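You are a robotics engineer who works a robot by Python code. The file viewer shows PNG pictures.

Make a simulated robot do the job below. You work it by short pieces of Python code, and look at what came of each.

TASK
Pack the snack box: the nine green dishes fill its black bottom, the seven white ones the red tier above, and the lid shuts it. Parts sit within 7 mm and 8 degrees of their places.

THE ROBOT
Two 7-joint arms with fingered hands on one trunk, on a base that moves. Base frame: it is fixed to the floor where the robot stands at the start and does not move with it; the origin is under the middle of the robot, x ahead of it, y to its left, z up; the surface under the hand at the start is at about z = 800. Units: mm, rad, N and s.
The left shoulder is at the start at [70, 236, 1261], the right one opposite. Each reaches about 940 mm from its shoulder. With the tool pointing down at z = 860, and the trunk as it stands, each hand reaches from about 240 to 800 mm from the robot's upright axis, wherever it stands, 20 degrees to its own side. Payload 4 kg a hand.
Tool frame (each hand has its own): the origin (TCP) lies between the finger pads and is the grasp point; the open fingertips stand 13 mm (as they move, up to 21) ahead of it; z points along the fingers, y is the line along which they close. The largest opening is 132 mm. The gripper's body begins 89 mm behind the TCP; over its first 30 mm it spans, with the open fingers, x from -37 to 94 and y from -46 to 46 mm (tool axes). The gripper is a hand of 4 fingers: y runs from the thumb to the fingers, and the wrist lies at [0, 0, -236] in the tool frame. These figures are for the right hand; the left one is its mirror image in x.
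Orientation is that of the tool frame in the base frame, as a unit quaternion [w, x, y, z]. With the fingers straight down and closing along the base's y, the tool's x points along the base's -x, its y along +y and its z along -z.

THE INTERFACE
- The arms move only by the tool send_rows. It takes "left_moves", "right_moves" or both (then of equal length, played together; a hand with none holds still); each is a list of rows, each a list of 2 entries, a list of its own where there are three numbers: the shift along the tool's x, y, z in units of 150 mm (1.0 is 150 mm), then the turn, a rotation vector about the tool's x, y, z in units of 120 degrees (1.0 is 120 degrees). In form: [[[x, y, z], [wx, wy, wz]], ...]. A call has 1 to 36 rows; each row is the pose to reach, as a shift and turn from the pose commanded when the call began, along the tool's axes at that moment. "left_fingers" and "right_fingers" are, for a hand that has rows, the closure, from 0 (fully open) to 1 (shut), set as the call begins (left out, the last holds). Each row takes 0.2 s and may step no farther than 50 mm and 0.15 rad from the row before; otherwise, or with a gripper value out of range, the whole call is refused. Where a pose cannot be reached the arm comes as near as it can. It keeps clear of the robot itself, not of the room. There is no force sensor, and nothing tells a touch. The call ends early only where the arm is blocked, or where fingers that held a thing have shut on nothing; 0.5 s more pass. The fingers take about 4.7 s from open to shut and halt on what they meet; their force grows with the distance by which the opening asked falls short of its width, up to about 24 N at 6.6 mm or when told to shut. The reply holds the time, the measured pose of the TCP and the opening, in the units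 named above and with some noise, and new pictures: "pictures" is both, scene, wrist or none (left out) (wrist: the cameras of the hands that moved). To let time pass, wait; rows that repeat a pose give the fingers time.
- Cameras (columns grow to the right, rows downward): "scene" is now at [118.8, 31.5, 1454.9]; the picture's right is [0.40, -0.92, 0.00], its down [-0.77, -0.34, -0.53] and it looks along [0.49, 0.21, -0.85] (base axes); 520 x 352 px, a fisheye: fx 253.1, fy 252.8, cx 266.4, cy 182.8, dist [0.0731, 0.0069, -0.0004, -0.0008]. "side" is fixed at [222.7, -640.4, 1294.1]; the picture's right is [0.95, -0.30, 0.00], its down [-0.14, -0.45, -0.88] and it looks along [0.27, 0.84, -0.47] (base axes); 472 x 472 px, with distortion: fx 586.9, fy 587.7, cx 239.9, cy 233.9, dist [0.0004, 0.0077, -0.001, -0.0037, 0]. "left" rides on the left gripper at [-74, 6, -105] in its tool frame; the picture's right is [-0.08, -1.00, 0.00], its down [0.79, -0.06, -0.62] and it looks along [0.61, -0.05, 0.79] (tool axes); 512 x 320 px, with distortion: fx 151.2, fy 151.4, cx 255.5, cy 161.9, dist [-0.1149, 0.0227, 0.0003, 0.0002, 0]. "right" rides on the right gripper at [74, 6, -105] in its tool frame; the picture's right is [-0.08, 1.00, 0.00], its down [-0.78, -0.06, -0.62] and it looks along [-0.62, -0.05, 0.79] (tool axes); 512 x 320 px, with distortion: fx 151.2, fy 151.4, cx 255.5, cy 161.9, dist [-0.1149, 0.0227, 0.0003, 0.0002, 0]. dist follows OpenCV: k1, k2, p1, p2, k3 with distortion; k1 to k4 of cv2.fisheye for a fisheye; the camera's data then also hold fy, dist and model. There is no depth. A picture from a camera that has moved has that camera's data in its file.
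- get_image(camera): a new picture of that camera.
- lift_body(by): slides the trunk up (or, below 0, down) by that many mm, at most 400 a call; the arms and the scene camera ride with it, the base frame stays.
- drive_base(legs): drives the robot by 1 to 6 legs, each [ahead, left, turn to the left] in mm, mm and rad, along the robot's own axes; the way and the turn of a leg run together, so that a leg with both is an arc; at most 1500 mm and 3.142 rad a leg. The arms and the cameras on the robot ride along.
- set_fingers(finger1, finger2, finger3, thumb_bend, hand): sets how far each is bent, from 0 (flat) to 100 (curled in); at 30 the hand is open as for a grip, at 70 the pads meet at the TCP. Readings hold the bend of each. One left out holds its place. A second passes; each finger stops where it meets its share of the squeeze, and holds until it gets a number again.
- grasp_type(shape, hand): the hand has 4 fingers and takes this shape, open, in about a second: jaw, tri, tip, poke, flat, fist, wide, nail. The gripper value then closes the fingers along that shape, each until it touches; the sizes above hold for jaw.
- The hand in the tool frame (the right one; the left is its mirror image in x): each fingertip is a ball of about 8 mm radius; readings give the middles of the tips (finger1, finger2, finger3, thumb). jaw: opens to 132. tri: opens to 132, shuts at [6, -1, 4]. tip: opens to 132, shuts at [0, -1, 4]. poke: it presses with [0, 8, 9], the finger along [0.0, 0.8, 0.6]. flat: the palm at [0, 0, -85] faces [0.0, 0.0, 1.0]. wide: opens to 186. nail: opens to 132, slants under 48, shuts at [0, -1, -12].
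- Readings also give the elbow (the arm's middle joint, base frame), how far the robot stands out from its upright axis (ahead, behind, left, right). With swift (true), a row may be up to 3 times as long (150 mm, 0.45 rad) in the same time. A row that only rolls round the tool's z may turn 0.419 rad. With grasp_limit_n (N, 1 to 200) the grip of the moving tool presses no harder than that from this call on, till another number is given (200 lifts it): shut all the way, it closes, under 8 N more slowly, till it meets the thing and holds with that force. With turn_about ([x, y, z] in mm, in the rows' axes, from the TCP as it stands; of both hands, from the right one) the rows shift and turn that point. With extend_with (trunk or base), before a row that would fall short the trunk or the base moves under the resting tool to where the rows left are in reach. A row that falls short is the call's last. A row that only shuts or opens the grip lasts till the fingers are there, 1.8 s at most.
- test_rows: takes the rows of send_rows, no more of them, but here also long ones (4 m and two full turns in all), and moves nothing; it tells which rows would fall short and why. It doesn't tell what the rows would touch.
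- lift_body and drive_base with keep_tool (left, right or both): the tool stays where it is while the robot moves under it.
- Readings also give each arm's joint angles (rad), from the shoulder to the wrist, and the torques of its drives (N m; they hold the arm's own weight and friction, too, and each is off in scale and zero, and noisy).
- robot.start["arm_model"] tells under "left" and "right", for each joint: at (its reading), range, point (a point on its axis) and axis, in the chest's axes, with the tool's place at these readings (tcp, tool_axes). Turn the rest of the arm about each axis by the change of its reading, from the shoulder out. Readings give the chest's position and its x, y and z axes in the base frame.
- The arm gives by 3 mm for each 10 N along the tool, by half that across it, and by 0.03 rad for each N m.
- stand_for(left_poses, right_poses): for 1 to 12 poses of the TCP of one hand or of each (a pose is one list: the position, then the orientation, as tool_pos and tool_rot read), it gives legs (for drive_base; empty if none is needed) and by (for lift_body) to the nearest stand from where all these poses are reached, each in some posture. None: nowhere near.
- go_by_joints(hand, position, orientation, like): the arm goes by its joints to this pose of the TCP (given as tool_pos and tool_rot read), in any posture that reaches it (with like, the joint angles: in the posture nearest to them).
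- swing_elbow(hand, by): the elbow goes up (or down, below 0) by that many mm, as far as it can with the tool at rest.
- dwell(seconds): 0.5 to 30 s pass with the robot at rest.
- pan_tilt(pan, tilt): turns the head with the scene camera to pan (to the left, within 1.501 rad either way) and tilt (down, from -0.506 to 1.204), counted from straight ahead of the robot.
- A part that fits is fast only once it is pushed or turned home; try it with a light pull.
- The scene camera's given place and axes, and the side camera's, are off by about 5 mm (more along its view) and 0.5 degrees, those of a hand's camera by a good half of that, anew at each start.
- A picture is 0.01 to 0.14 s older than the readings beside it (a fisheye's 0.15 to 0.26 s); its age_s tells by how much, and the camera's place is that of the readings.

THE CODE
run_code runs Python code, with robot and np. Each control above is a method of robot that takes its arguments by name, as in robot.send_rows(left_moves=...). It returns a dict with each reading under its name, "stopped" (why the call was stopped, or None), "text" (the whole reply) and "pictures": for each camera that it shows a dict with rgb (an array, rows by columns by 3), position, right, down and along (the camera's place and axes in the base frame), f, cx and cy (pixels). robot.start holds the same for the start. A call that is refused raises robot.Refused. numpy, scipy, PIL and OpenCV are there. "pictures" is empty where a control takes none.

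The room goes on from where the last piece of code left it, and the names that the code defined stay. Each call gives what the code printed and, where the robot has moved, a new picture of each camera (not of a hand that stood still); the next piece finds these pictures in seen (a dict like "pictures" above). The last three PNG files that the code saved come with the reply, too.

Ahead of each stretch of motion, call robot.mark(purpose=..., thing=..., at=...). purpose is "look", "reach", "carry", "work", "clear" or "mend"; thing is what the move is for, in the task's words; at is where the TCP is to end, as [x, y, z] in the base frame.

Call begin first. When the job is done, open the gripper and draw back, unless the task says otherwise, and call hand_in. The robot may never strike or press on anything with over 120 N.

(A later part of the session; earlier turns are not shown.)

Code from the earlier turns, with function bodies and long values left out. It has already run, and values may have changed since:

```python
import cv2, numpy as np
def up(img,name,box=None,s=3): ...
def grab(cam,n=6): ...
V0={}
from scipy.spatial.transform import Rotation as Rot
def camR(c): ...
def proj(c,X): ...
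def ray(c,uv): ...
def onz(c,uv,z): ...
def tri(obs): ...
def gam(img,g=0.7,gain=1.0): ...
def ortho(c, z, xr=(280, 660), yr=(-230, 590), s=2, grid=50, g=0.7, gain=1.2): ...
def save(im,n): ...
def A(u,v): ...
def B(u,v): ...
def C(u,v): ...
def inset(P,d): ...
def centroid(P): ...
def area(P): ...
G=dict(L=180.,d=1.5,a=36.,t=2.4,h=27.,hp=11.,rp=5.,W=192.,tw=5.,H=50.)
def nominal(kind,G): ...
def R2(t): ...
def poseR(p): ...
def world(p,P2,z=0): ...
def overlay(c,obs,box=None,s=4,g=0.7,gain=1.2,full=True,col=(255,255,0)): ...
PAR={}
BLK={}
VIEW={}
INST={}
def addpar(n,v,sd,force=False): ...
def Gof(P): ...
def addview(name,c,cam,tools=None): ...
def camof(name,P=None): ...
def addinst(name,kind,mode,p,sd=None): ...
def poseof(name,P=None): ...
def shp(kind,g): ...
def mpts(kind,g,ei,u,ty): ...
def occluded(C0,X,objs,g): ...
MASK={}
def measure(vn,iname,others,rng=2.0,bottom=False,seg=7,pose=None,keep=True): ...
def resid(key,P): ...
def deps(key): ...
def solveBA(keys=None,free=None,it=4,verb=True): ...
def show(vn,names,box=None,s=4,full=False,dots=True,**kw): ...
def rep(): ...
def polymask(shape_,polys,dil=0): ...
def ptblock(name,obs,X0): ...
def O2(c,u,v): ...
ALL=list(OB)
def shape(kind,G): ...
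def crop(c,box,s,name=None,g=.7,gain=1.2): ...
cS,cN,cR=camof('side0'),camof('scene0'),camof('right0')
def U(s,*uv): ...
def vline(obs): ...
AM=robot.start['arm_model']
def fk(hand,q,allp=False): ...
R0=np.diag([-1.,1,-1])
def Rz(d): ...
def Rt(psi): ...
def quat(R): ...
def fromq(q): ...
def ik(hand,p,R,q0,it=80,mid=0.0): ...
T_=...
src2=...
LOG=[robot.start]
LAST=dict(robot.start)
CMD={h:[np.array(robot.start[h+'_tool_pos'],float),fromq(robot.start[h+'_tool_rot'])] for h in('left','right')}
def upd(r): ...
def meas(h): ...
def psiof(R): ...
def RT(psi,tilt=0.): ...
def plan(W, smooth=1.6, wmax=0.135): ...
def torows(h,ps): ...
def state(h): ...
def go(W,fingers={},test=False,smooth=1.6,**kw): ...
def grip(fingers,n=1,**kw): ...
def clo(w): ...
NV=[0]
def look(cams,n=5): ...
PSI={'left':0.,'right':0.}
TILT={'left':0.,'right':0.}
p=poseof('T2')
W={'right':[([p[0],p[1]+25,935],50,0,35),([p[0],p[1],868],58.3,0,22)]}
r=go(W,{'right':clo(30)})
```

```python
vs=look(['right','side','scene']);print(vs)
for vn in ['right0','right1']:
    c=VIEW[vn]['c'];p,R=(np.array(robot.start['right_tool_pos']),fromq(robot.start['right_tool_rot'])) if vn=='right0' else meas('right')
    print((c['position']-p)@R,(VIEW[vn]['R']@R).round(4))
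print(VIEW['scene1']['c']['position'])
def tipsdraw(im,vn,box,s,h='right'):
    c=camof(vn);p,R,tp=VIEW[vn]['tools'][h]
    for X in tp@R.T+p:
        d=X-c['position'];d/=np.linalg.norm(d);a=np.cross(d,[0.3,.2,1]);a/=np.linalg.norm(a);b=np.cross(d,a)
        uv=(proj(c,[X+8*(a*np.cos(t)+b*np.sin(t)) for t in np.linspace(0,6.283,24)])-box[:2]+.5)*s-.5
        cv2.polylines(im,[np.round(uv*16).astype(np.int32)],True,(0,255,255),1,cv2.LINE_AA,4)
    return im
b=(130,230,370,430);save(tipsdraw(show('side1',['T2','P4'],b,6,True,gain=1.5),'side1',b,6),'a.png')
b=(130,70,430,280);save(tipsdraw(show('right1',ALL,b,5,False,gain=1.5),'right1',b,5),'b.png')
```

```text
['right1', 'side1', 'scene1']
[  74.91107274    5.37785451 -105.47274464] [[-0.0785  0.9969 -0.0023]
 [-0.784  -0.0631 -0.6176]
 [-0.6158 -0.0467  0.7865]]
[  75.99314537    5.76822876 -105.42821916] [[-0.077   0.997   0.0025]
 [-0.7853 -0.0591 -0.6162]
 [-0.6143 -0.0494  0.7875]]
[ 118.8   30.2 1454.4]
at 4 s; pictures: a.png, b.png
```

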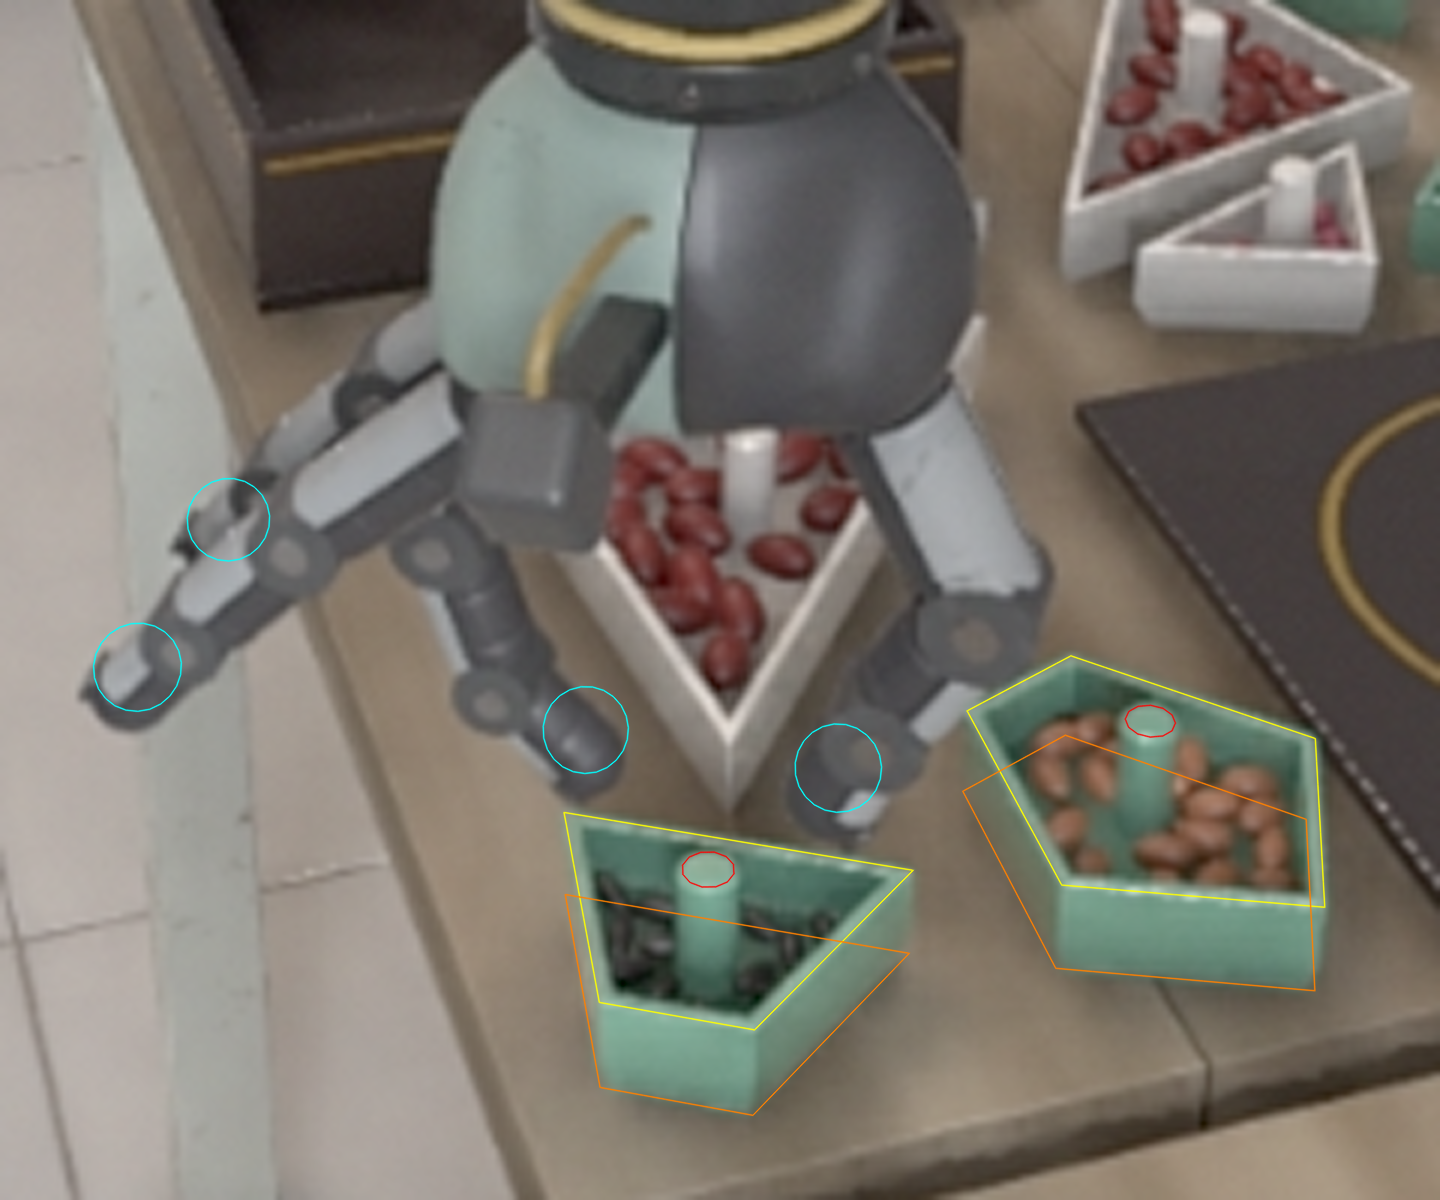

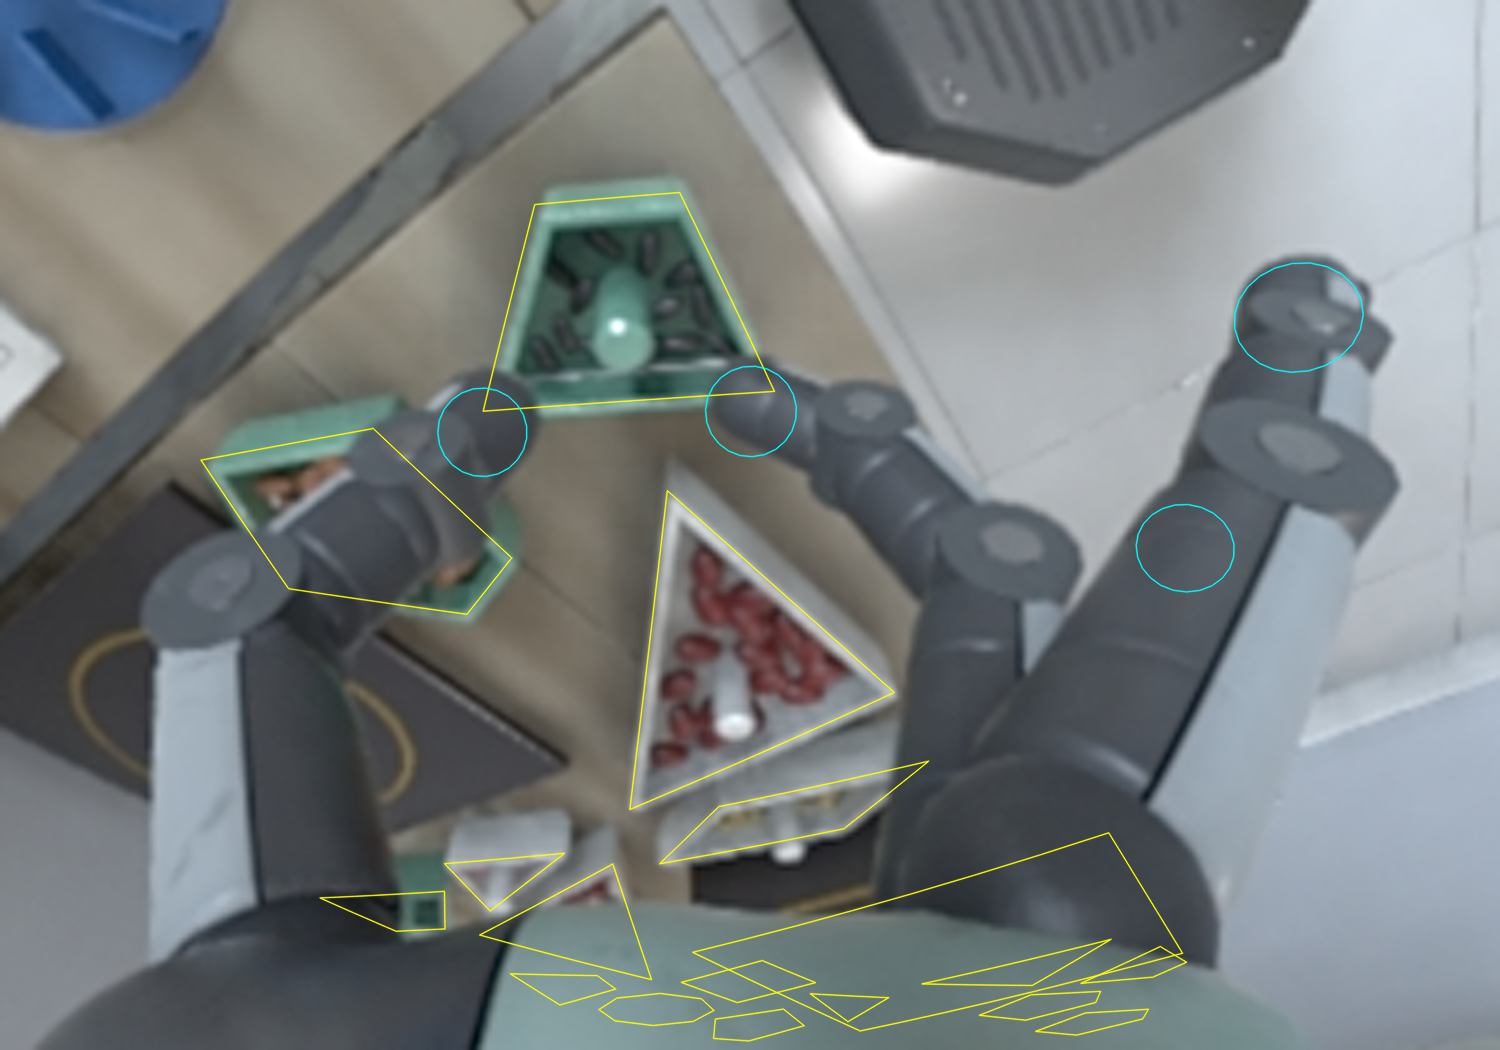

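```python
src3=r'''
HE={'left':[],'right':[]}
def addHE(h,c,p,R): HE[h].append(((c['position']-p)@R,camR(c)@R))
def he(h):
    n=np.array([74.,6,-105])*[1 if h=='right' else -1,1,1]
    o='left' if h=='right' else 'right';Mx=np.diag([-1.,1,1])
    ts=[a for a,b in HE[h]]+[a@Mx for a,b in HE[o]];Rs=[b for a,b in HE[h]]+[Mx@b@Mx for a,b in HE[o]]
    u,s,vt=np.linalg.svd(np.mean(Rs,0))
    return np.clip(np.mean(ts,0),n-.5,n+.5),u@vt
HEC={}
def tool_from(c,h):
    t,Rc=HEC[h];R=camR(c).T@Rc
    return c['position']-R@t,R
def tipblock(vn,name,wv,h,loc,uv,sd=.7):
    def fn(P):
        p,R=tool_from(VIEW[wv]['c'],h)
        return (proj(camof(vn,P),p+R@np.array(loc,float))-uv)/sd
    BLK[(vn,'tip:'+name)]=dict(fn=fn,deps=['c:'+VIEW[vn]['cam'],'v:'+vn])
'''
exec(src3)
for h in('left','right'): addHE(h,V0[h],np.array(robot.start[h+'_tool_pos']),fromq(robot.start[h+'_tool_rot']))
addHE('right',VIEW['right1']['c'],*meas('right'))
print(HE['left'])
for h in HE: HEC[h]=he(h)
print(HEC['right'],tool_from(VIEW['right1']['c'],'right'),tool_from(V0['right'],'right'))
Rr=lambda u,v:U(5,u,v)+[130,70];Ss=lambda u,v:U(6,u,v)+[130,230]
for nm,loc,a,b in [('f1',[23,102,-12.4],(1305,306),(128,688)),('f2',[0,23.2,4.9],(748,398),(580,752)),('th',[0,-24.9,4.1],(487,418),(833,798))]:
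    tipblock('right1',nm,'right1','right',loc,Rr(*a));tipblock('side1',nm,'right1','right',loc,Ss(*b))
solveBA(it=3);rep()
c=camof('right1');p,R=tool_from(VIEW['right1']['c'],'right')
def ontool(c,uv,x,p,R):
    o=(c['position']-p)@R;v=ray(c,uv)[0]@R;return (o+v*(x-o[0])/v[0]).round(1)
for nm,uv,x,us in [('f2 dip',(866,405),8.5,(487,706)),('f2 pip',(1012,545),9.5,(430,557)),('th dip',(405,445),10,(868,750)),('th pip',(218,585),11,(972,643)),('f1 pip',(1300,450),32.5,(292,556)),('f1 dip',(1318,314),31.5,(172,652))]:
    print(nm,ontool(c,Rr(*uv),x,p,R),((tri([(c,Rr(*uv)),(camof('side1'),Ss(*us))])[0]-p)@R).round(1))
b=(130,70,430,280);save(tipsdraw(show('right1',ALL,b,5,False,gain=1.5),'right1',b,5),'b.png')
```

```text
[(array([ -74.49164542,    2.59164542, -104.25458329]), array([[-0.07637833, -0.99707373,  0.00321463],
       [ 0.78434379, -0.06207262, -0.61721293],
       [ 0.61560634, -0.04462032,  0.78678959]]))]
(array([  74.5       ,    5.5       , -105.05184903]), array([[-0.07728557,  0.99700851, -0.00098482],
       [-0.78454704, -0.06142557, -0.61701932],
       [-0.61523401, -0.04691405,  0.78694739]])) (array([ 386.90213244, -154.71529721,  866.69961635]), array([[-0.52890121, -0.84868335,  0.00029732],
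       [-0.84868311,  0.52890129,  0.00063557],
       [-0.00069665,  0.00008383, -0.99999975]])) (array([ 404.77010827,   68.01929508, 1099.77676142]), array([[-0.99999862,  0.00117368, -0.00117403],
       [ 0.00117695,  0.99999542, -0.00278955],
       [ 0.00117075, -0.00279093, -0.99999542]]))
n 763 med|r| 0.37 out 0.0
G {'L': 178.71, 'd': 1.27, 'a': 37.51, 'h': 21.18, 'W': 190.63, 'H': 48.24, 'tw': 5.0, 't': 2.4} [0.89 0.15 0.24 0.15 0.35 0.21 0.   0.  ]
Z [802.27   4.     4.41  50.    54.  ] [0.63 2.   0.35 4.   5.  ]
scene [5.83 0.01 2.82] [ 0.23  0.55 -0.09] sd [1.44 1.26 1.22] [0.11 0.13 0.11]
side [1.39 3.52 6.51] [ 0.18  0.01 -0.03] sd [1.22 0.7  1.57] [0.04 0.1  0.06]
left [ 3.83  1.81 -3.86] [ 0.08  0.3  -0.08] sd [1.03 1.11 1.1 ] [0.16 0.1  0.11]
right [ 2.12  0.58 -0.67] [ 0.02 -0.16 -0.08] sd [0.54 0.48 0.67] [0.09 0.09 0.1 ]
f2 dip [  8.5  38.1 -11.2] [ 6.2 39.1 -7.9]
f2 pip [  9.5  47.8 -43.4] [  8.7  48.2 -42.2]
th dip [ 10.  -31.5 -16.3] [  8.2 -32.5 -13.8]
th pip [ 11.  -48.6 -44.6] [  9.3 -50.3 -42.3]
f1 pip [ 32.5  64.3 -56.5] [ 31.9  65.2 -55.6]
f1 dip [ 31.5  86.5 -30.5] [ 29.7  89.8 -27.9]
at 4 s; pictures: b.png
```

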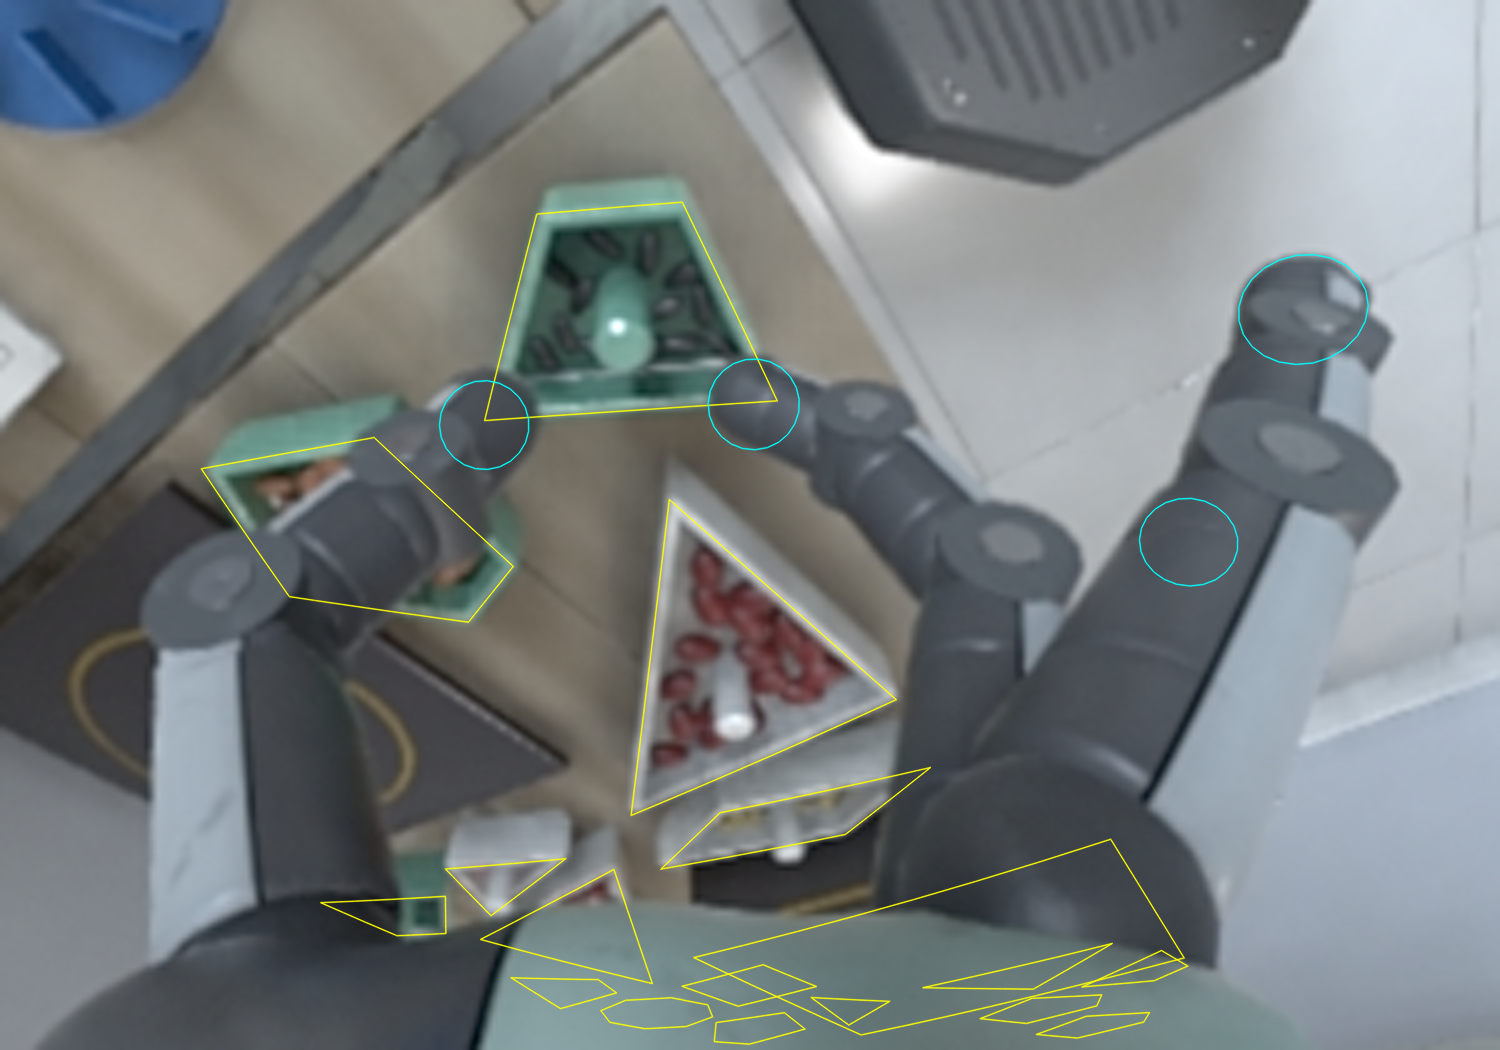

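```python
src4=r'''
def hand_spheres(w,spare=(102.2,-12.4),body=False):
    d=30-w  # closing from 30 mm
    f=[(0,23.1-d/2,4.9),(0,38.5-d*.43,-10.5+d*.06),(0,48-d*.25,-43),(0,32,-94)]
    t=[(0,-24.9+d/2,4.2),(0,-32+d*.38,-15+d*.05),(0,-49.5+d*.25,-43.5),(0,-32,-94)]
    ch=[(f,(8.1,9,10,11)),(t,(9.6,10.5,11.5,13))]
    for x in(23,-23): ch.append(([(x,*spare),(x,88,-29),(x,65,-56),(x,32,-94)],(8.1,9,10,11)))
    out=[]
    for j,(p,r) in enumerate(ch):
        p=np.array(p,float)
        for i in range(3):
            for u in np.linspace(0,1,8): out.append(np.r_[p[i]+(p[i+1]-p[i])*u,r[i]+(r[i+1]-r[i])*u,j])
    if body:
        out+=[[0,y,-112,41,4] for y in(-7,7)]+[[0,0,z,42,4] for z in(-170,-210,-240,-280)]+[[78,6,-110,20,5]]
    return np.array(out,float)
PALM={'right':[(110,320),(135,283),(165,256),(235,248),(310,248),(312,228),(340,220),(375,240),(378,262),(415,320)],
      'left':[(66,320),(100,275),(125,250),(135,222),(170,212),(200,243),(280,243),(330,250),(360,275),(392,320)]}
def setmask(vn,w=None,extra=None):
    v=VIEW[vn];c=camof(vn);m=np.zeros(c['rgb'].shape[:2],np.uint8)
    for h in('left','right'):
        p,R,tp=v['tools'][h]
        if v['cam']==h: p,R=tool_from(v['c'],h)
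        ww=tp[1,1]-tp[3,1]-18
        Sx=hand_spheres(ww,body=v['cam']!=h)
        if tp[0,1]<90:
            a=Sx[Sx[:,4]==0];Sx=np.vstack([Sx[(Sx[:,4]!=2)&(Sx[:,4]!=3)],a+[23,0,0,0,0],a-[23,0,0,0,0]])
        if h=='left': Sx[:,0]*=-1
        X=Sx[:,:3]@R.T+p;rr=Sx[:,3]
        if v['cam']!=h:
            el=np.array(LAST[h+'_elbow']);X=np.vstack([X,np.linspace(p+R@[0,0,-300],el,14)]);rr=np.r_[rr,np.full(14,58)]
        for x,r in zip(X,rr):
            d=x-c['position'];L=np.linalg.norm(d);d/=L
            if d@c['along']<.3 or L<r*1.1: continue
            a=np.cross(d,[.3,.2,1]);a/=np.linalg.norm(a);b=np.cross(d,a);t=np.linspace(0,6.283,12)[:,None]
            uv=proj(c,x+r/np.sqrt(1-(r/L)**2)*(a*np.cos(t)+b*np.sin(t)))
            if np.abs(uv).max()<3000: cv2.fillConvexPoly(m,np.round(uv).astype(np.int32),1)
    if v['cam'] in PALM: cv2.fillPoly(m,[np.array(PALM[v['cam']],np.int32)],1)
    MASK[vn]=cv2.dilate(m,cv2.getStructuringElement(cv2.MORPH_ELLIPSE,(9,9)))>0
    if v['cam']=='side': MASK[vn]|=MASK['side0']
'''
exec(src4)
for vn in vs: setmask(vn)
for rng in (3,2,1.5):
    for vn in ['right1','scene1']:
        for k in ALL: measure(vn,k,ALL,rng,bottom=(vn=='right1'))
    solveBA(it=3)
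rep();print({k:PAR[k].round(4) for k in PAR if k.startswith('v:')})
for k in ['T2','P4','X1','X2']: print(k,poseof(k).round(3))
b=(130,70,430,280);save(tipsdraw(show('right1',['T2','B1','P4'],b,5,True,gain=1.5),'right1',b,5),'b.png')
def floorlines(vn,box,s,zs,gain=4):
    c=camof(vn);im=overlay(c,{},box,s,.8,gain);p=poseof('X1');Si=shp('X',G)[2]
    for z,col in zs:
        X=world(p,Si,-G['H']+z)
        for a,b in zip(X,np.roll(X,-1,0)):
            for q in (proj(c,np.linspace(a,b,12))-box[:2]+.5)*s-.5: cv2.circle(im,(int(q[0]),int(q[1])),1,col,-1)
    return im
zs=[(0,(255,0,0)),(5,(0,255,0)),(10,(0,128,255)),(G['H'],(255,255,0))]
save(floorlines('side0',(140,180,300,290),9,zs),'a.png');save(floorlines('scene1',(195,145,300,240),11,zs),'c.png')
```

```text
n 999 med|r| 0.42 out 0.01
n 1005 med|r| 0.39 out 0.01
n 1004 med|r| 0.39 out 0.0
G {'L': 179.05, 'd': 1.3, 'a': 37.75, 'h': 21.0, 'W': 190.74, 'H': 48.11, 'tw': 5.0, 't': 2.4} [0.76 0.13 0.2  0.14 0.3  0.2  0.   0.  ]
Z [801.85   4.     4.53  50.    54.  ] [0.56 2.   0.31 4.   5.  ]
scene [ 5.04 -0.03  2.78] [ 0.22  0.57 -0.09] sd [1.18 0.99 1.04] [0.08 0.1  0.1 ]
side [0.76 3.82 7.03] [ 0.18  0.03 -0.06] sd [1.09 0.65 1.21] [0.03 0.09 0.05]
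left [ 3.2   1.6  -3.55] [ 0.08  0.29 -0.08] sd [0.96 1.1  1.07] [0.16 0.09 0.1 ]
right [ 2.24 -0.17 -1.04] [-0.13 -0.14 -0.06] sd [0.48 0.39 0.61] [0.07 0.09 0.09]
{'v:scene0': array([ 0.0036,  0.0212,  0.1444, -0.    , -0.    ,  0.    ]), 'v:side0': array([-0.,  0., -0., -0., -0.,  0.]), 'v:right0': array([ 0.4737, -0.2002,  0.336 ,  0.0012,  0.0001, -0.0002]), 'v:left0': array([ 0.046 ,  0.023 , -0.0261,  0.0001,  0.0002, -0.0001]), 'v:right1': array([-0.4414,  0.1977, -0.3437, -0.0013, -0.0002,  0.0001]), 'v:side1': array([ 0., -0.,  0.,  0.,  0., -0.]), 'v:scene1': array([ 0.0145, -0.0213, -0.1393,  0.0001,  0.0001, -0.    ])}
T2 [ 388.576 -152.87   822.854    1.014    0.       0.   ]
P4 [ 486.312 -138.486  822.854   -2.003    0.       0.   ]
X1 [454.209 214.632 849.961  -0.002   0.      0.   ]
X2 [635.884 516.367 854.489   0.024   0.      0.   ]
at 4 s; pictures: b.png, a.png, c.png
```

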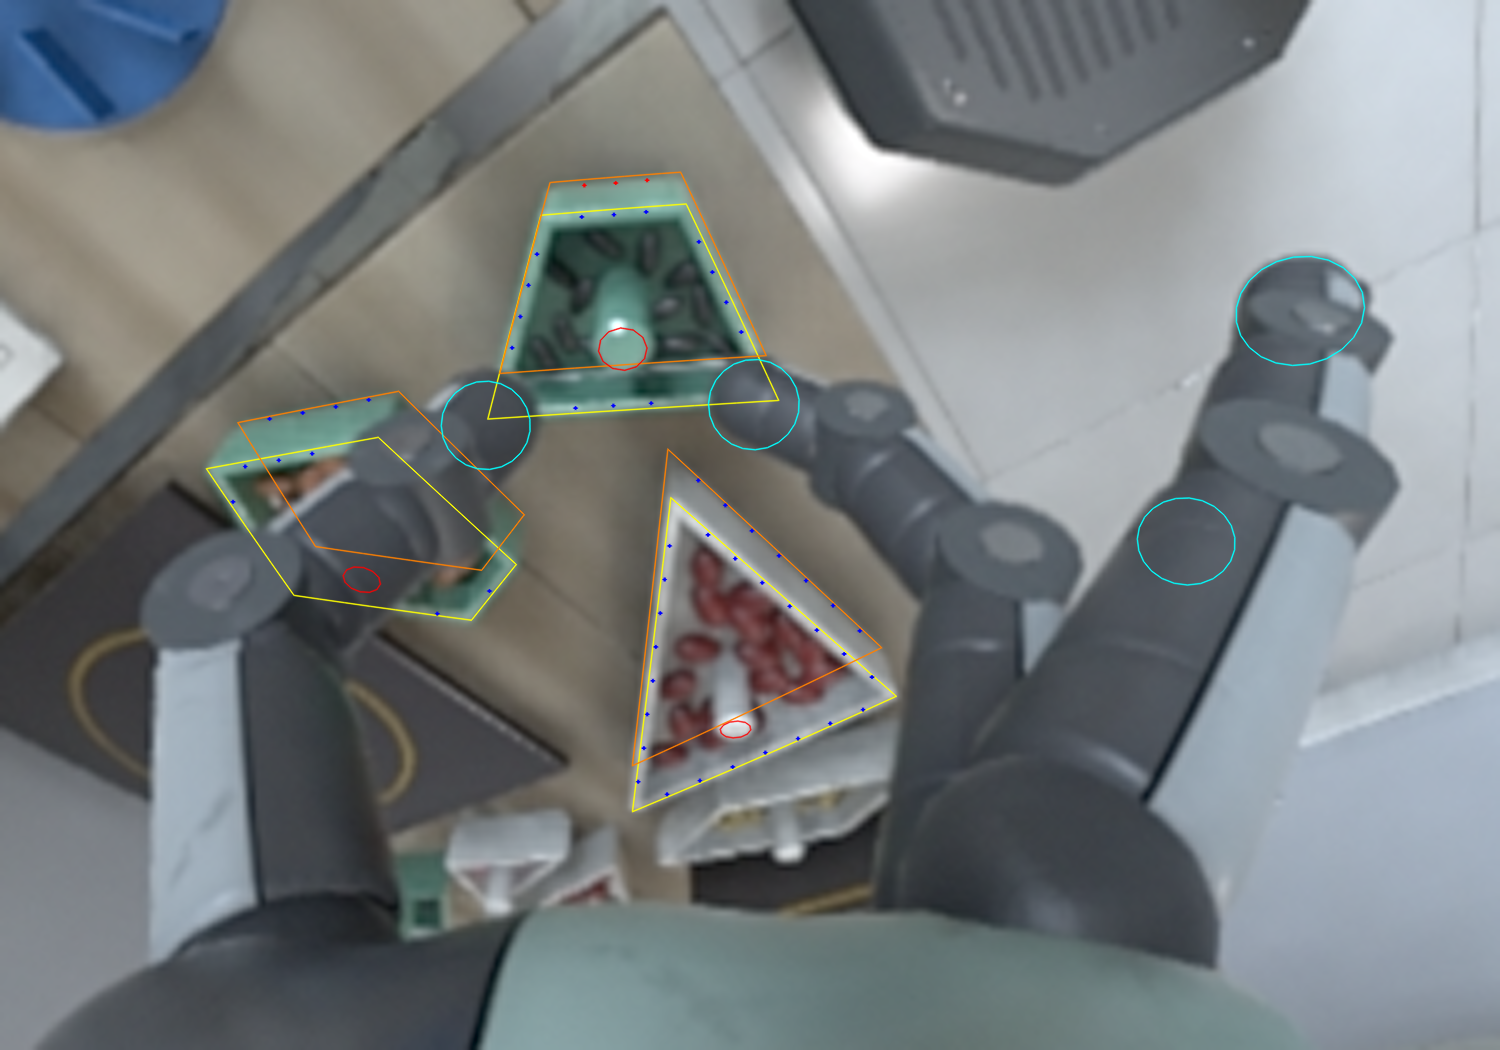

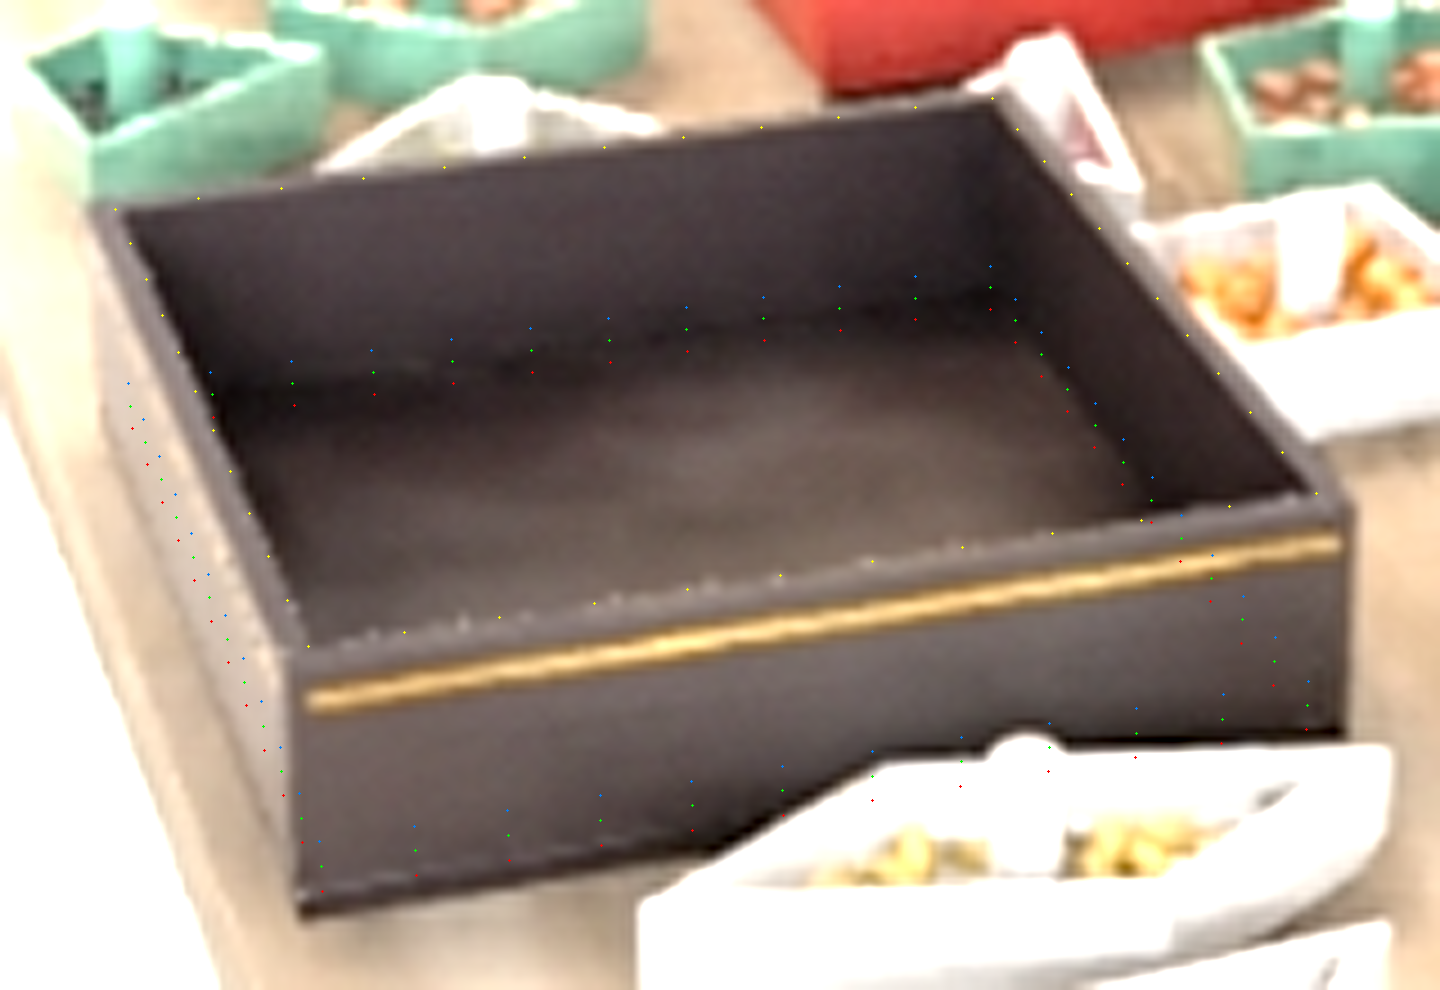

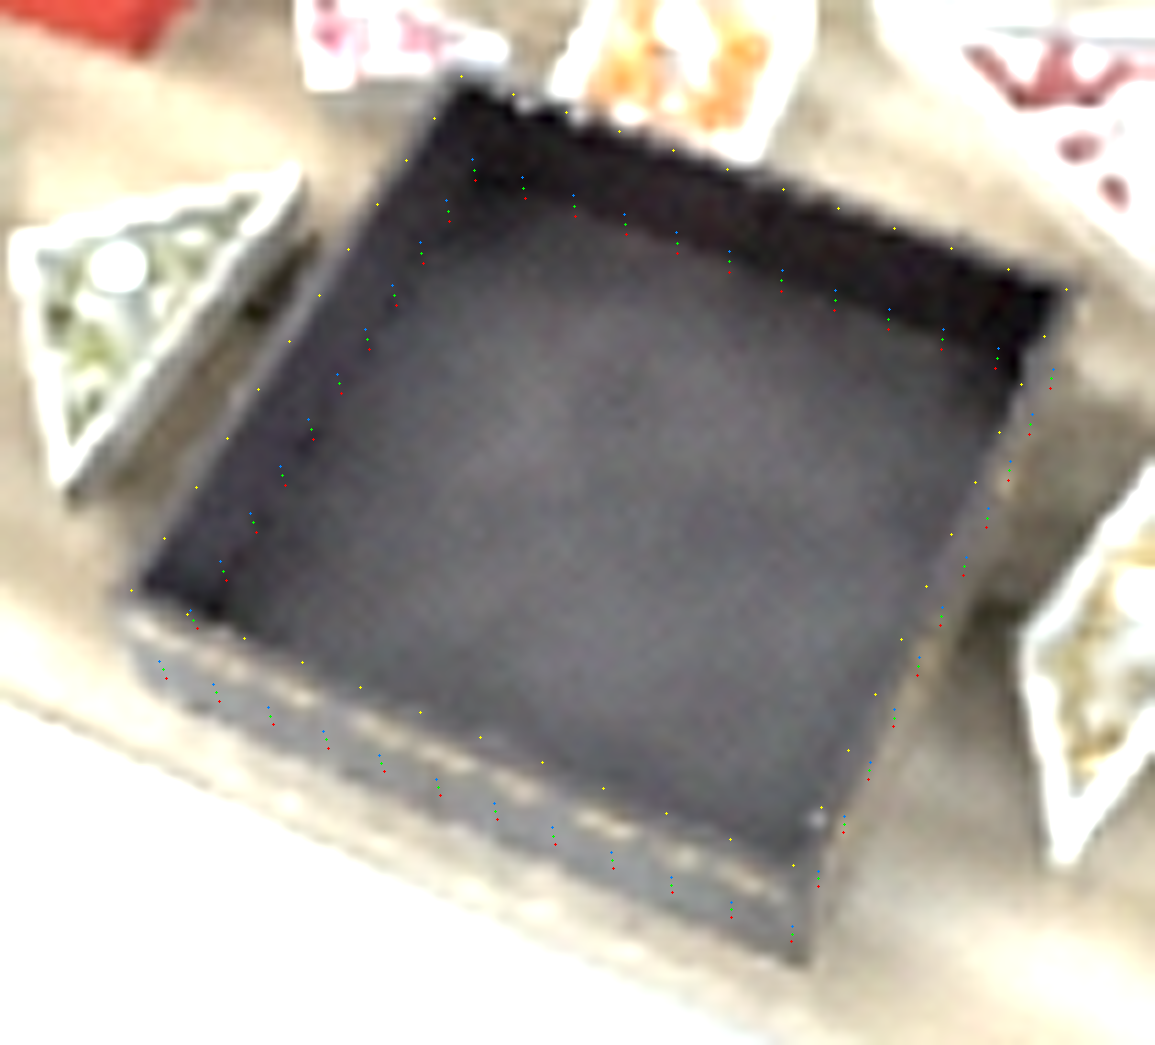

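```python
G.update(rp=5.6,hp=13.7)
src5=r'''
def sdpoly(P,q):
    a=P;e=np.roll(P,-1,0)-P;d=q[:,None]-a[None];u=np.clip((d*e).sum(2)/(e*e).sum(1),0,1)
    ds=np.linalg.norm(d-u[...,None]*e,axis=2).min(1);ins=((e[None,:,0]*d[...,1]-e[None,:,1]*d[...,0])>0).all(1)
    return np.where(ins,-ds,ds)
def d2(a,b): return np.where((a>0)&(b>0),np.hypot(a,b),np.maximum(a,b))
TIPC=np.array([0,-.5,4.6]);DEP=4.7
def tcp_for(p,R,dep=None): return p[:3]+poseR(p)@[0,0,G['hp']-(dep or DEP)]-R@TIPC
def clear(h,tcp,R,env,own=None,w=19,detail=False):
    Sx=np.vstack([hand_spheres(w,body=True),hand_spheres(10)])
    if h=='left': Sx[:,0]*=-1
    X=Sx[:,:3]@R.T+tcp;r=Sx[:,3];out={}
    for n,(k,p) in env.items():
        if np.linalg.norm(p[:2]-tcp[:2])>270: continue
        q=(X[:,:2]-p[:2])@R2(p[3]);t=5.8 if k=='X' else G['t']
        d=d2(np.abs(sdpoly(shp(k,G)[0],q)+t/2)-t/2,X[:,2]-p[2])-r
        if n==own: d=np.where((Sx[:,4]<2),99,d)
        elif k!='X': d=np.minimum(d,d2(np.linalg.norm(q,axis=1)-G['rp'],X[:,2]-p[2]-G['hp'])-r)
        out[n]=(d.min(),int(Sx[d.argmin(),4]))
    d=743-X[:,0]-r;out['wall']=(d.min()/3,int(Sx[d.argmin(),4]))
    d=d2(X[:,1]+228,-((X[:,0]-520)*.853-(X[:,2]-800)*.522))-r;out['poster']=(d.min()/4,int(Sx[d.argmin(),4]))
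    n=min(out,key=lambda n:out[n][0])
    return (round(float(out[n][0]),1),n,out[n][1])
def slot(kind,k,ref='X1',out=0.):
    b=poseof(ref);th=b[3]+k*np.pi/2;m=nominal(kind,G).mean(0)
    if kind!='O': m=m*(1+out/np.linalg.norm(m))
    return np.r_[b[:2]+R2(th)@m,PAR['Z'][0]+PAR['Z'][1]+G['h'],th,0,0]
def envof(names): return {n:(INST[n]['kind'],poseof(n)) for n in names}
'''
exec(src5)
full={'X1':('X',poseof('X1')),'O':('O',slot('O',0))}
for k in range(4): full['T%d'%k]=('T',slot('T',k));full['P%d'%k]=('P',slot('P',k))
for kind in 'TPO':
    print(kind);p=slot(kind,0)
    for rel in range(-90,91,10) if kind=='T' else range(-45,136,15) if kind=='P' else range(0,50,15):
        print(rel,[clear('right',tcp_for(p,RT(rel,t)),RT(rel,t),full,kind+'0' if kind!='O' else 'O') for t in(-8,0,8)])
print(RT(0,8)[:,2])
```

```text
T
-90 [(-10.9, 'X1', 0), (-10.9, 'X1', 0), (-10.9, 'X1', 0)]
-80 [(-11.5, 'X1', 0), (-11.3, 'X1', 0), (-11.0, 'X1', 0)]
-70 [(-10.8, 'X1', 0), (-10.7, 'X1', 0), (-11.1, 'X1', 0)]
-60 [(-9.7, 'X1', 0), (-10.6, 'X1', 0), (-10.8, 'X1', 0)]
-50 [(-8.0, 'X1', 0), (-8.7, 'X1', 0), (-8.8, 'X1', 0)]
-40 [(-3.5, 'X1', 0), (-5.0, 'X1', 0), (-6.6, 'X1', 0)]
-30 [(-3.3, 'X1', 2), (-2.2, 'X1', 2), (-1.9, 'X1', 0)]
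-20 [(-0.9, 'X1', 2), (0.6, 'X1', 2), (2.0, 'X1', 2)]
-10 [(-0.8, 'X1', 2), (1.1, 'X1', 2), (2.2, 'P3', 1)]
0 [(-3.0, 'X1', 2), (-0.8, 'X1', 2), (-3.0, 'X1', 3)]
10 [(-6.8, 'X1', 2), (-4.7, 'X1', 2), (-1.8, 'X1', 2)]
20 [(-6.3, 'X1', 2), (-5.0, 'X1', 2), (-2.2, 'X1', 2)]
30 [(-1.1, 'X1', 3), (-2.3, 'X1', 3), (-3.3, 'X1', 3)]
40 [(-2.2, 'X1', 3), (-5.2, 'X1', 3), (-8.6, 'X1', 3)]
50 [(-2.7, 'X1', 1), (-4.0, 'X1', 1), (-5.5, 'X1', 1)]
60 [(-5.5, 'X1', 1), (-6.4, 'X1', 1), (-7.3, 'X1', 1)]
70 [(-7.3, 'X1', 1), (-7.7, 'X1', 1), (-8.4, 'X1', 1)]
80 [(-8.5, 'X1', 1), (-8.9, 'X1', 1), (-9.2, 'X1', 1)]
90 [(-9.2, 'X1', 1), (-9.2, 'X1', 1), (-9.2, 'X1', 1)]
P
-45 [(0.5, 'X1', 0), (2.3, 'X1', 0), (0.6, 'X1', 0)]
-30 [(-4.0, 'X1', 0), (-3.0, 'X1', 0), (-2.0, 'X1', 0)]
-15 [(-7.0, 'X1', 0), (-6.4, 'X1', 0), (-5.9, 'X1', 0)]
0 [(-7.6, 'X1', 0), (-7.6, 'X1', 0), (-7.6, 'X1', 0)]
15 [(-5.9, 'X1', 0), (-6.4, 'X1', 0), (-6.9, 'X1', 0)]
30 [(-2.0, 'X1', 0), (-3.0, 'X1', 0), (-4.0, 'X1', 0)]
45 [(2.1, 'X1', 2), (2.3, 'X1', 0), (0.6, 'X1', 0)]
60 [(-1.9, 'X1', 2), (-2.8, 'X1', 2), (-1.8, 'X1', 2)]
75 [(-0.5, 'X1', 3), (-0.3, 'X1', 3), (-0.7, 'X1', 1)]
90 [(-0.9, 'X1', 1), (-0.8, 'X1', 1), (-0.9, 'X1', 1)]
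105 [(-0.7, 'X1', 1), (0.0, 'X1', 1), (0.6, 'X1', 1)]
120 [(1.2, 'X1', 1), (2.5, 'X1', 1), (3.7, 'X1', 1)]
135 [(4.4, 'X1', 1), (6.4, 'X1', 1), (4.4, 'X1', 1)]
O
0 [(-3.0, 'X1', 2), (-0.8, 'X1', 2), (-3.0, 'X1', 3)]
15 [(-8.6, 'X1', 2), (-5.2, 'X1', 2), (-2.2, 'X1', 2)]
30 [(-1.1, 'X1', 3), (-2.3, 'X1', 3), (-3.3, 'X1', 3)]
45 [(-8.6, 'X1', 2), (-5.1, 'X1', 2), (-8.6, 'X1', 3)]
[-0.1391731   0.         -0.99026807]
at 4 s; pictures: none, as the robot has not moved
```

```python
TIPC=np.array([0,0,4.6])
src6=r'''
ERR={'left':np.zeros(3),'right':np.zeros(3)};TP={}
def toolnow(vn):
    v=VIEW[vn];h=v['cam'];P=dict(PAR);P['c:'+h]=np.zeros(6)
    p,R=tool_from(camof(vn,P),h);TP[h]=(p,R);ERR[h]=p-CMD[h][0]
    return p,R
CUR=list(ALL)
def observe(cams,names=None,rngs=(2.5,1.5),full=False):
    vs=look(cams)
    for vn in vs:
        setmask(vn);h=VIEW[vn]['cam']
        if h in HE: addHE(h,VIEW[vn]['c'],*meas(h))
    for rng in rngs:
        for vn in vs:
            for k in (names if names is not None else CUR): measure(vn,k,CUR,rng)
        refit(vs,names)
    for vn in vs:
        h=VIEW[vn]['cam']
        if h in HE:
            p,R=toolnow(vn);print(vn,'tool',p.round(1),'err',ERR[h].round(1),np.degrees(Rot.from_matrix(R@CMD[h][1].T).as_rotvec()).round(2),'view',PAR['v:'+vn][:3].round(2),np.degrees(PAR['v:'+vn][3:]).round(2))
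    return vs
def refit(vs,names=None):
    names=[n for n in (names if names is not None else CUR) if any((v,n) in BLK for v in vs)]
    keys=[k for k in BLK if k[1] in names]
    if keys: solveBA(keys,['v:'+v for v in vs]+['o:'+n for n in names],it=2,verb=False)
def pegintool(n,h):
    p,R=TP[h];o=poseof(n);return ((o[:3]+poseR(o)@[0,0,G['hp']]-p)@R).round(1)
'''
exec(src6)
toolnow('right1');p=poseof('T2');ps=np.degrees(p[3])-13;tl=5
g=tcp_for(p,RT(ps,tl));s_=slot('T',1);g2=tcp_for(s_,RT(77,tl));print(g,g2)
go({'right':[(g,ps,tl,12),(g+[0,0,70],ps,tl,30),(g2+[0,0,60],77,tl,35),(g2,77,tl,25)]},test=True)
r=go({'right':[(g-ERR['right']+[0,0,14],ps,tl,12),(g-ERR['right'],ps,tl,7)]},{'right':clo(22)})
vs=observe(['right'],['T2','B1','P4']);print(pegintool('T2','right'),LAST['right_fingertips'])
b=(170,80,350,220);save(tipsdraw(show(vs[0],['T2'],b,6,True,gain=1.5),vs[0],b,6),'b.png')
```

```text
[ 388.85882901 -152.58597468  836.43655625] [454.39500383 278.65981906 840.43655625]
22 rows right hand would fall short: row 16, 17, 18, 19, 20, 21, 22 (row 16: joint 2, 5 at its end (1 is at the shoulder); short by 11.0 mm and 0.017 rad; no clear posture reaches the last pose from here; it does with the base 141.0 mm ahead and 141.0 to the left; it does with the tool turned by [0.506, -0.122, 0.0] rad about the base axes; with extend_with the robot looks for a place from which the rows are in reach)
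right fingertips at the last pose, as now bent (base frame): [[349.0, 281.0, 856.0], [431.0, 284.0, 837.0], [360.0, 325.0, 852.0], [478.0, 273.0, 838.0]]
right t 5.7 pos [ 389.5 -152.8  838.4] err [0.2 0.  1.1] rot err [ 0.17 -0.21 -0.11] grip 21.5 q [ 1.76  0.48 -2.2   2.1  -1.08 -0.06  0.76] stopped None
right2 tool [ 390.  -152.4  839.1] err [0.7 0.5 1.8] [ 0.02 -0.24 -0.07] view [ 0.12 -0.55 -0.59] [0.05 0.02 0.02]
[1.1 0.6 2.6] [[23.4, 103.0, -11.6], [-0.4, 19.3, 5.2], [-22.5, 103.5, -11.8], [0.6, -19.3, 3.0]]
at 6 s; pictures: scene, right, side, b.png
```

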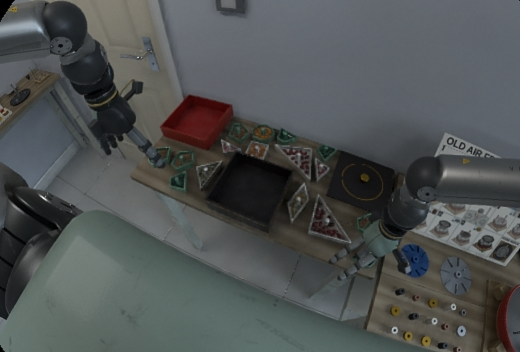

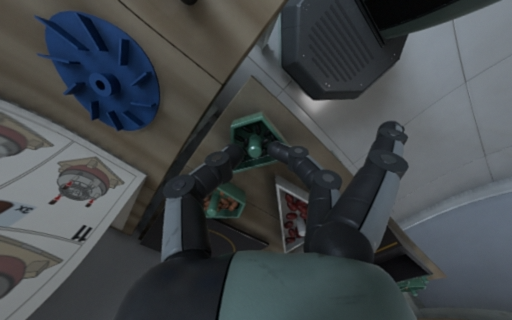

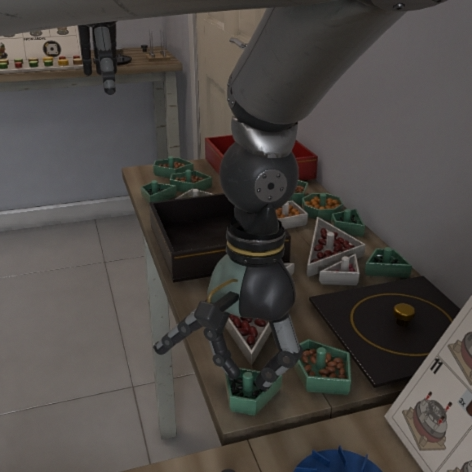

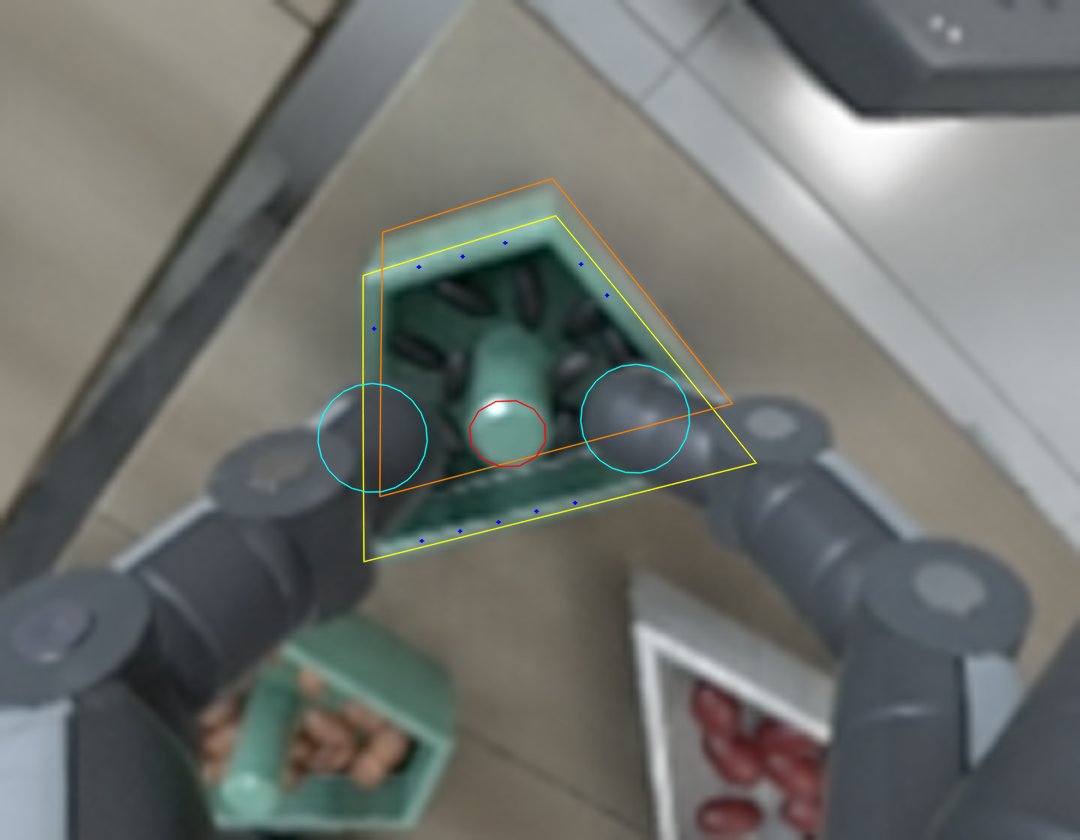

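```python
v2=look(['side']);setmask(v2[0]);VIEW[v2[0]]['tools']['right']=TP['right']+(np.array([[23,103,-12],[0,19.1,5],[-23,103,-12],[0,-20.6,4.2]]),)
for k in BLK:
    if 'fn' not in BLK[k] and k[0]=='right1':
        m=BLK[k]['ty']==0;BLK[k]={a:b[m] for a,b in BLK[k].items()}
for k in [k for k in BLK if 'fn' not in BLK[k] and len(BLK[k]['u'])==0]: del BLK[k]
solveBA(it=2);rep();print(toolnow('right2')[0],pegintool('T2','right'),PAR['v:right2'])
b=(190,320,310,425);save(tipsdraw(show(v2[0],['T2'],b,10,True,gain=1.5),v2[0],b,10),'a.png')
g=CMD['right'][0]
for k,pp in((2,167),(0,-13),(3,-103)):
    g2=tcp_for(slot('T',k),RT(pp,tl));go({'right':[(g+[0,0,70],ps,tl,30),(g2+[0,0,55],pp,tl,35),(g2,pp,tl,25)]},test=True)
print(LOG[-1]['right_joint torques'],LOG[-2]['right_joint torques'])
```

```text
n 1013 med|r| 0.38 out 0.0
G {'L': 179.73, 'd': 1.4, 'a': 37.87, 'h': 21.22, 'W': 190.86, 'H': 48.34, 'tw': 5.0, 't': 2.4} [0.72 0.12 0.19 0.15 0.28 0.2  0.   0.  ]
Z [801.51   4.     4.52  50.    54.  ] [0.55 2.   0.3  4.   5.  ]
scene [5.13 0.29 2.32] [ 0.23  0.53 -0.15] sd [1.17 0.99 1.  ] [0.08 0.1  0.09]
side [1.41 3.81 6.61] [ 0.18 -0.03 -0.09] sd [1.07 0.64 1.14] [0.03 0.09 0.05]
left [ 2.79  2.06 -3.27] [ 0.06  0.33 -0.13] sd [0.92 1.1  1.05] [0.16 0.09 0.1 ]
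right [ 2.22 -0.42 -1.38] [-0.12 -0.1  -0.1 ] sd [0.45 0.36 0.58] [0.07 0.08 0.09]
[ 390.20432942 -152.26397786  839.08559104] [1.3 0.7 2.8] [ 0.06005188 -0.37848582 -0.47779309  0.0006174   0.00016535  0.00034869]
22 rows right hand would fall short: row 19, 20, 21, 22 (row 19: joint 2, 5 at its end (1 is at the shoulder); short by 7.0 mm and 0.035 rad; no clear posture reaches the last pose from here; it does with the base 71.0 mm ahead and 71.0 to the left; it does with the tool turned by [0.262, -0.052, 0.017] rad about the base axes; with extend_with the robot looks for a place from which the rows are in reach)
right fingertips at the last pose, as now bent (base frame): [[387.0, 110.0, 855.0], [385.0, 197.0, 837.0], [342.0, 121.0, 851.0], [394.0, 235.0, 839.0]]
17 rows right hand would fall short: row 13, 14, 15, 16, 17 (row 13: joint 2 at its end (1 is at the shoulder); short by 7.0 mm and 0.017 rad; no clear posture reaches the last pose from here; it does with the base 71.0 mm ahead and 71.0 to the left; it does with the tool turned by [0.262, -0.052, -0.017] rad about the base axes; with extend_with the robot looks for a place from which the rows are in reach)
right fingertips at the last pose, as now bent (base frame): [[519.0, 321.0, 856.0], [521.0, 234.0, 837.0], [564.0, 310.0, 852.0], [513.0, 196.0, 839.0]]
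25 rows right hand would fall short: row 21, 22, 23, 24, 25 (row 21: joint 5, 7 at its end (1 is at the shoulder); short by 17.0 mm and 0.157 rad; another posture of the arm reaches the last pose; with extend_with the robot looks for a place from which the rows are in reach)
right fingertips at the last pose, as now bent (base frame): [[558.0, 149.0, 856.0], [472.0, 147.0, 837.0], [548.0, 105.0, 852.0], [434.0, 156.0, 839.0]]
[15.19, -2.14, 5.43, -0.21, 0.34, -0.05, 0.13] [16.34, -2.36, 6.28, 0.44, -0.03, 0.24, 0.16]
at 6 s; pictures: scene, side, a.png
```

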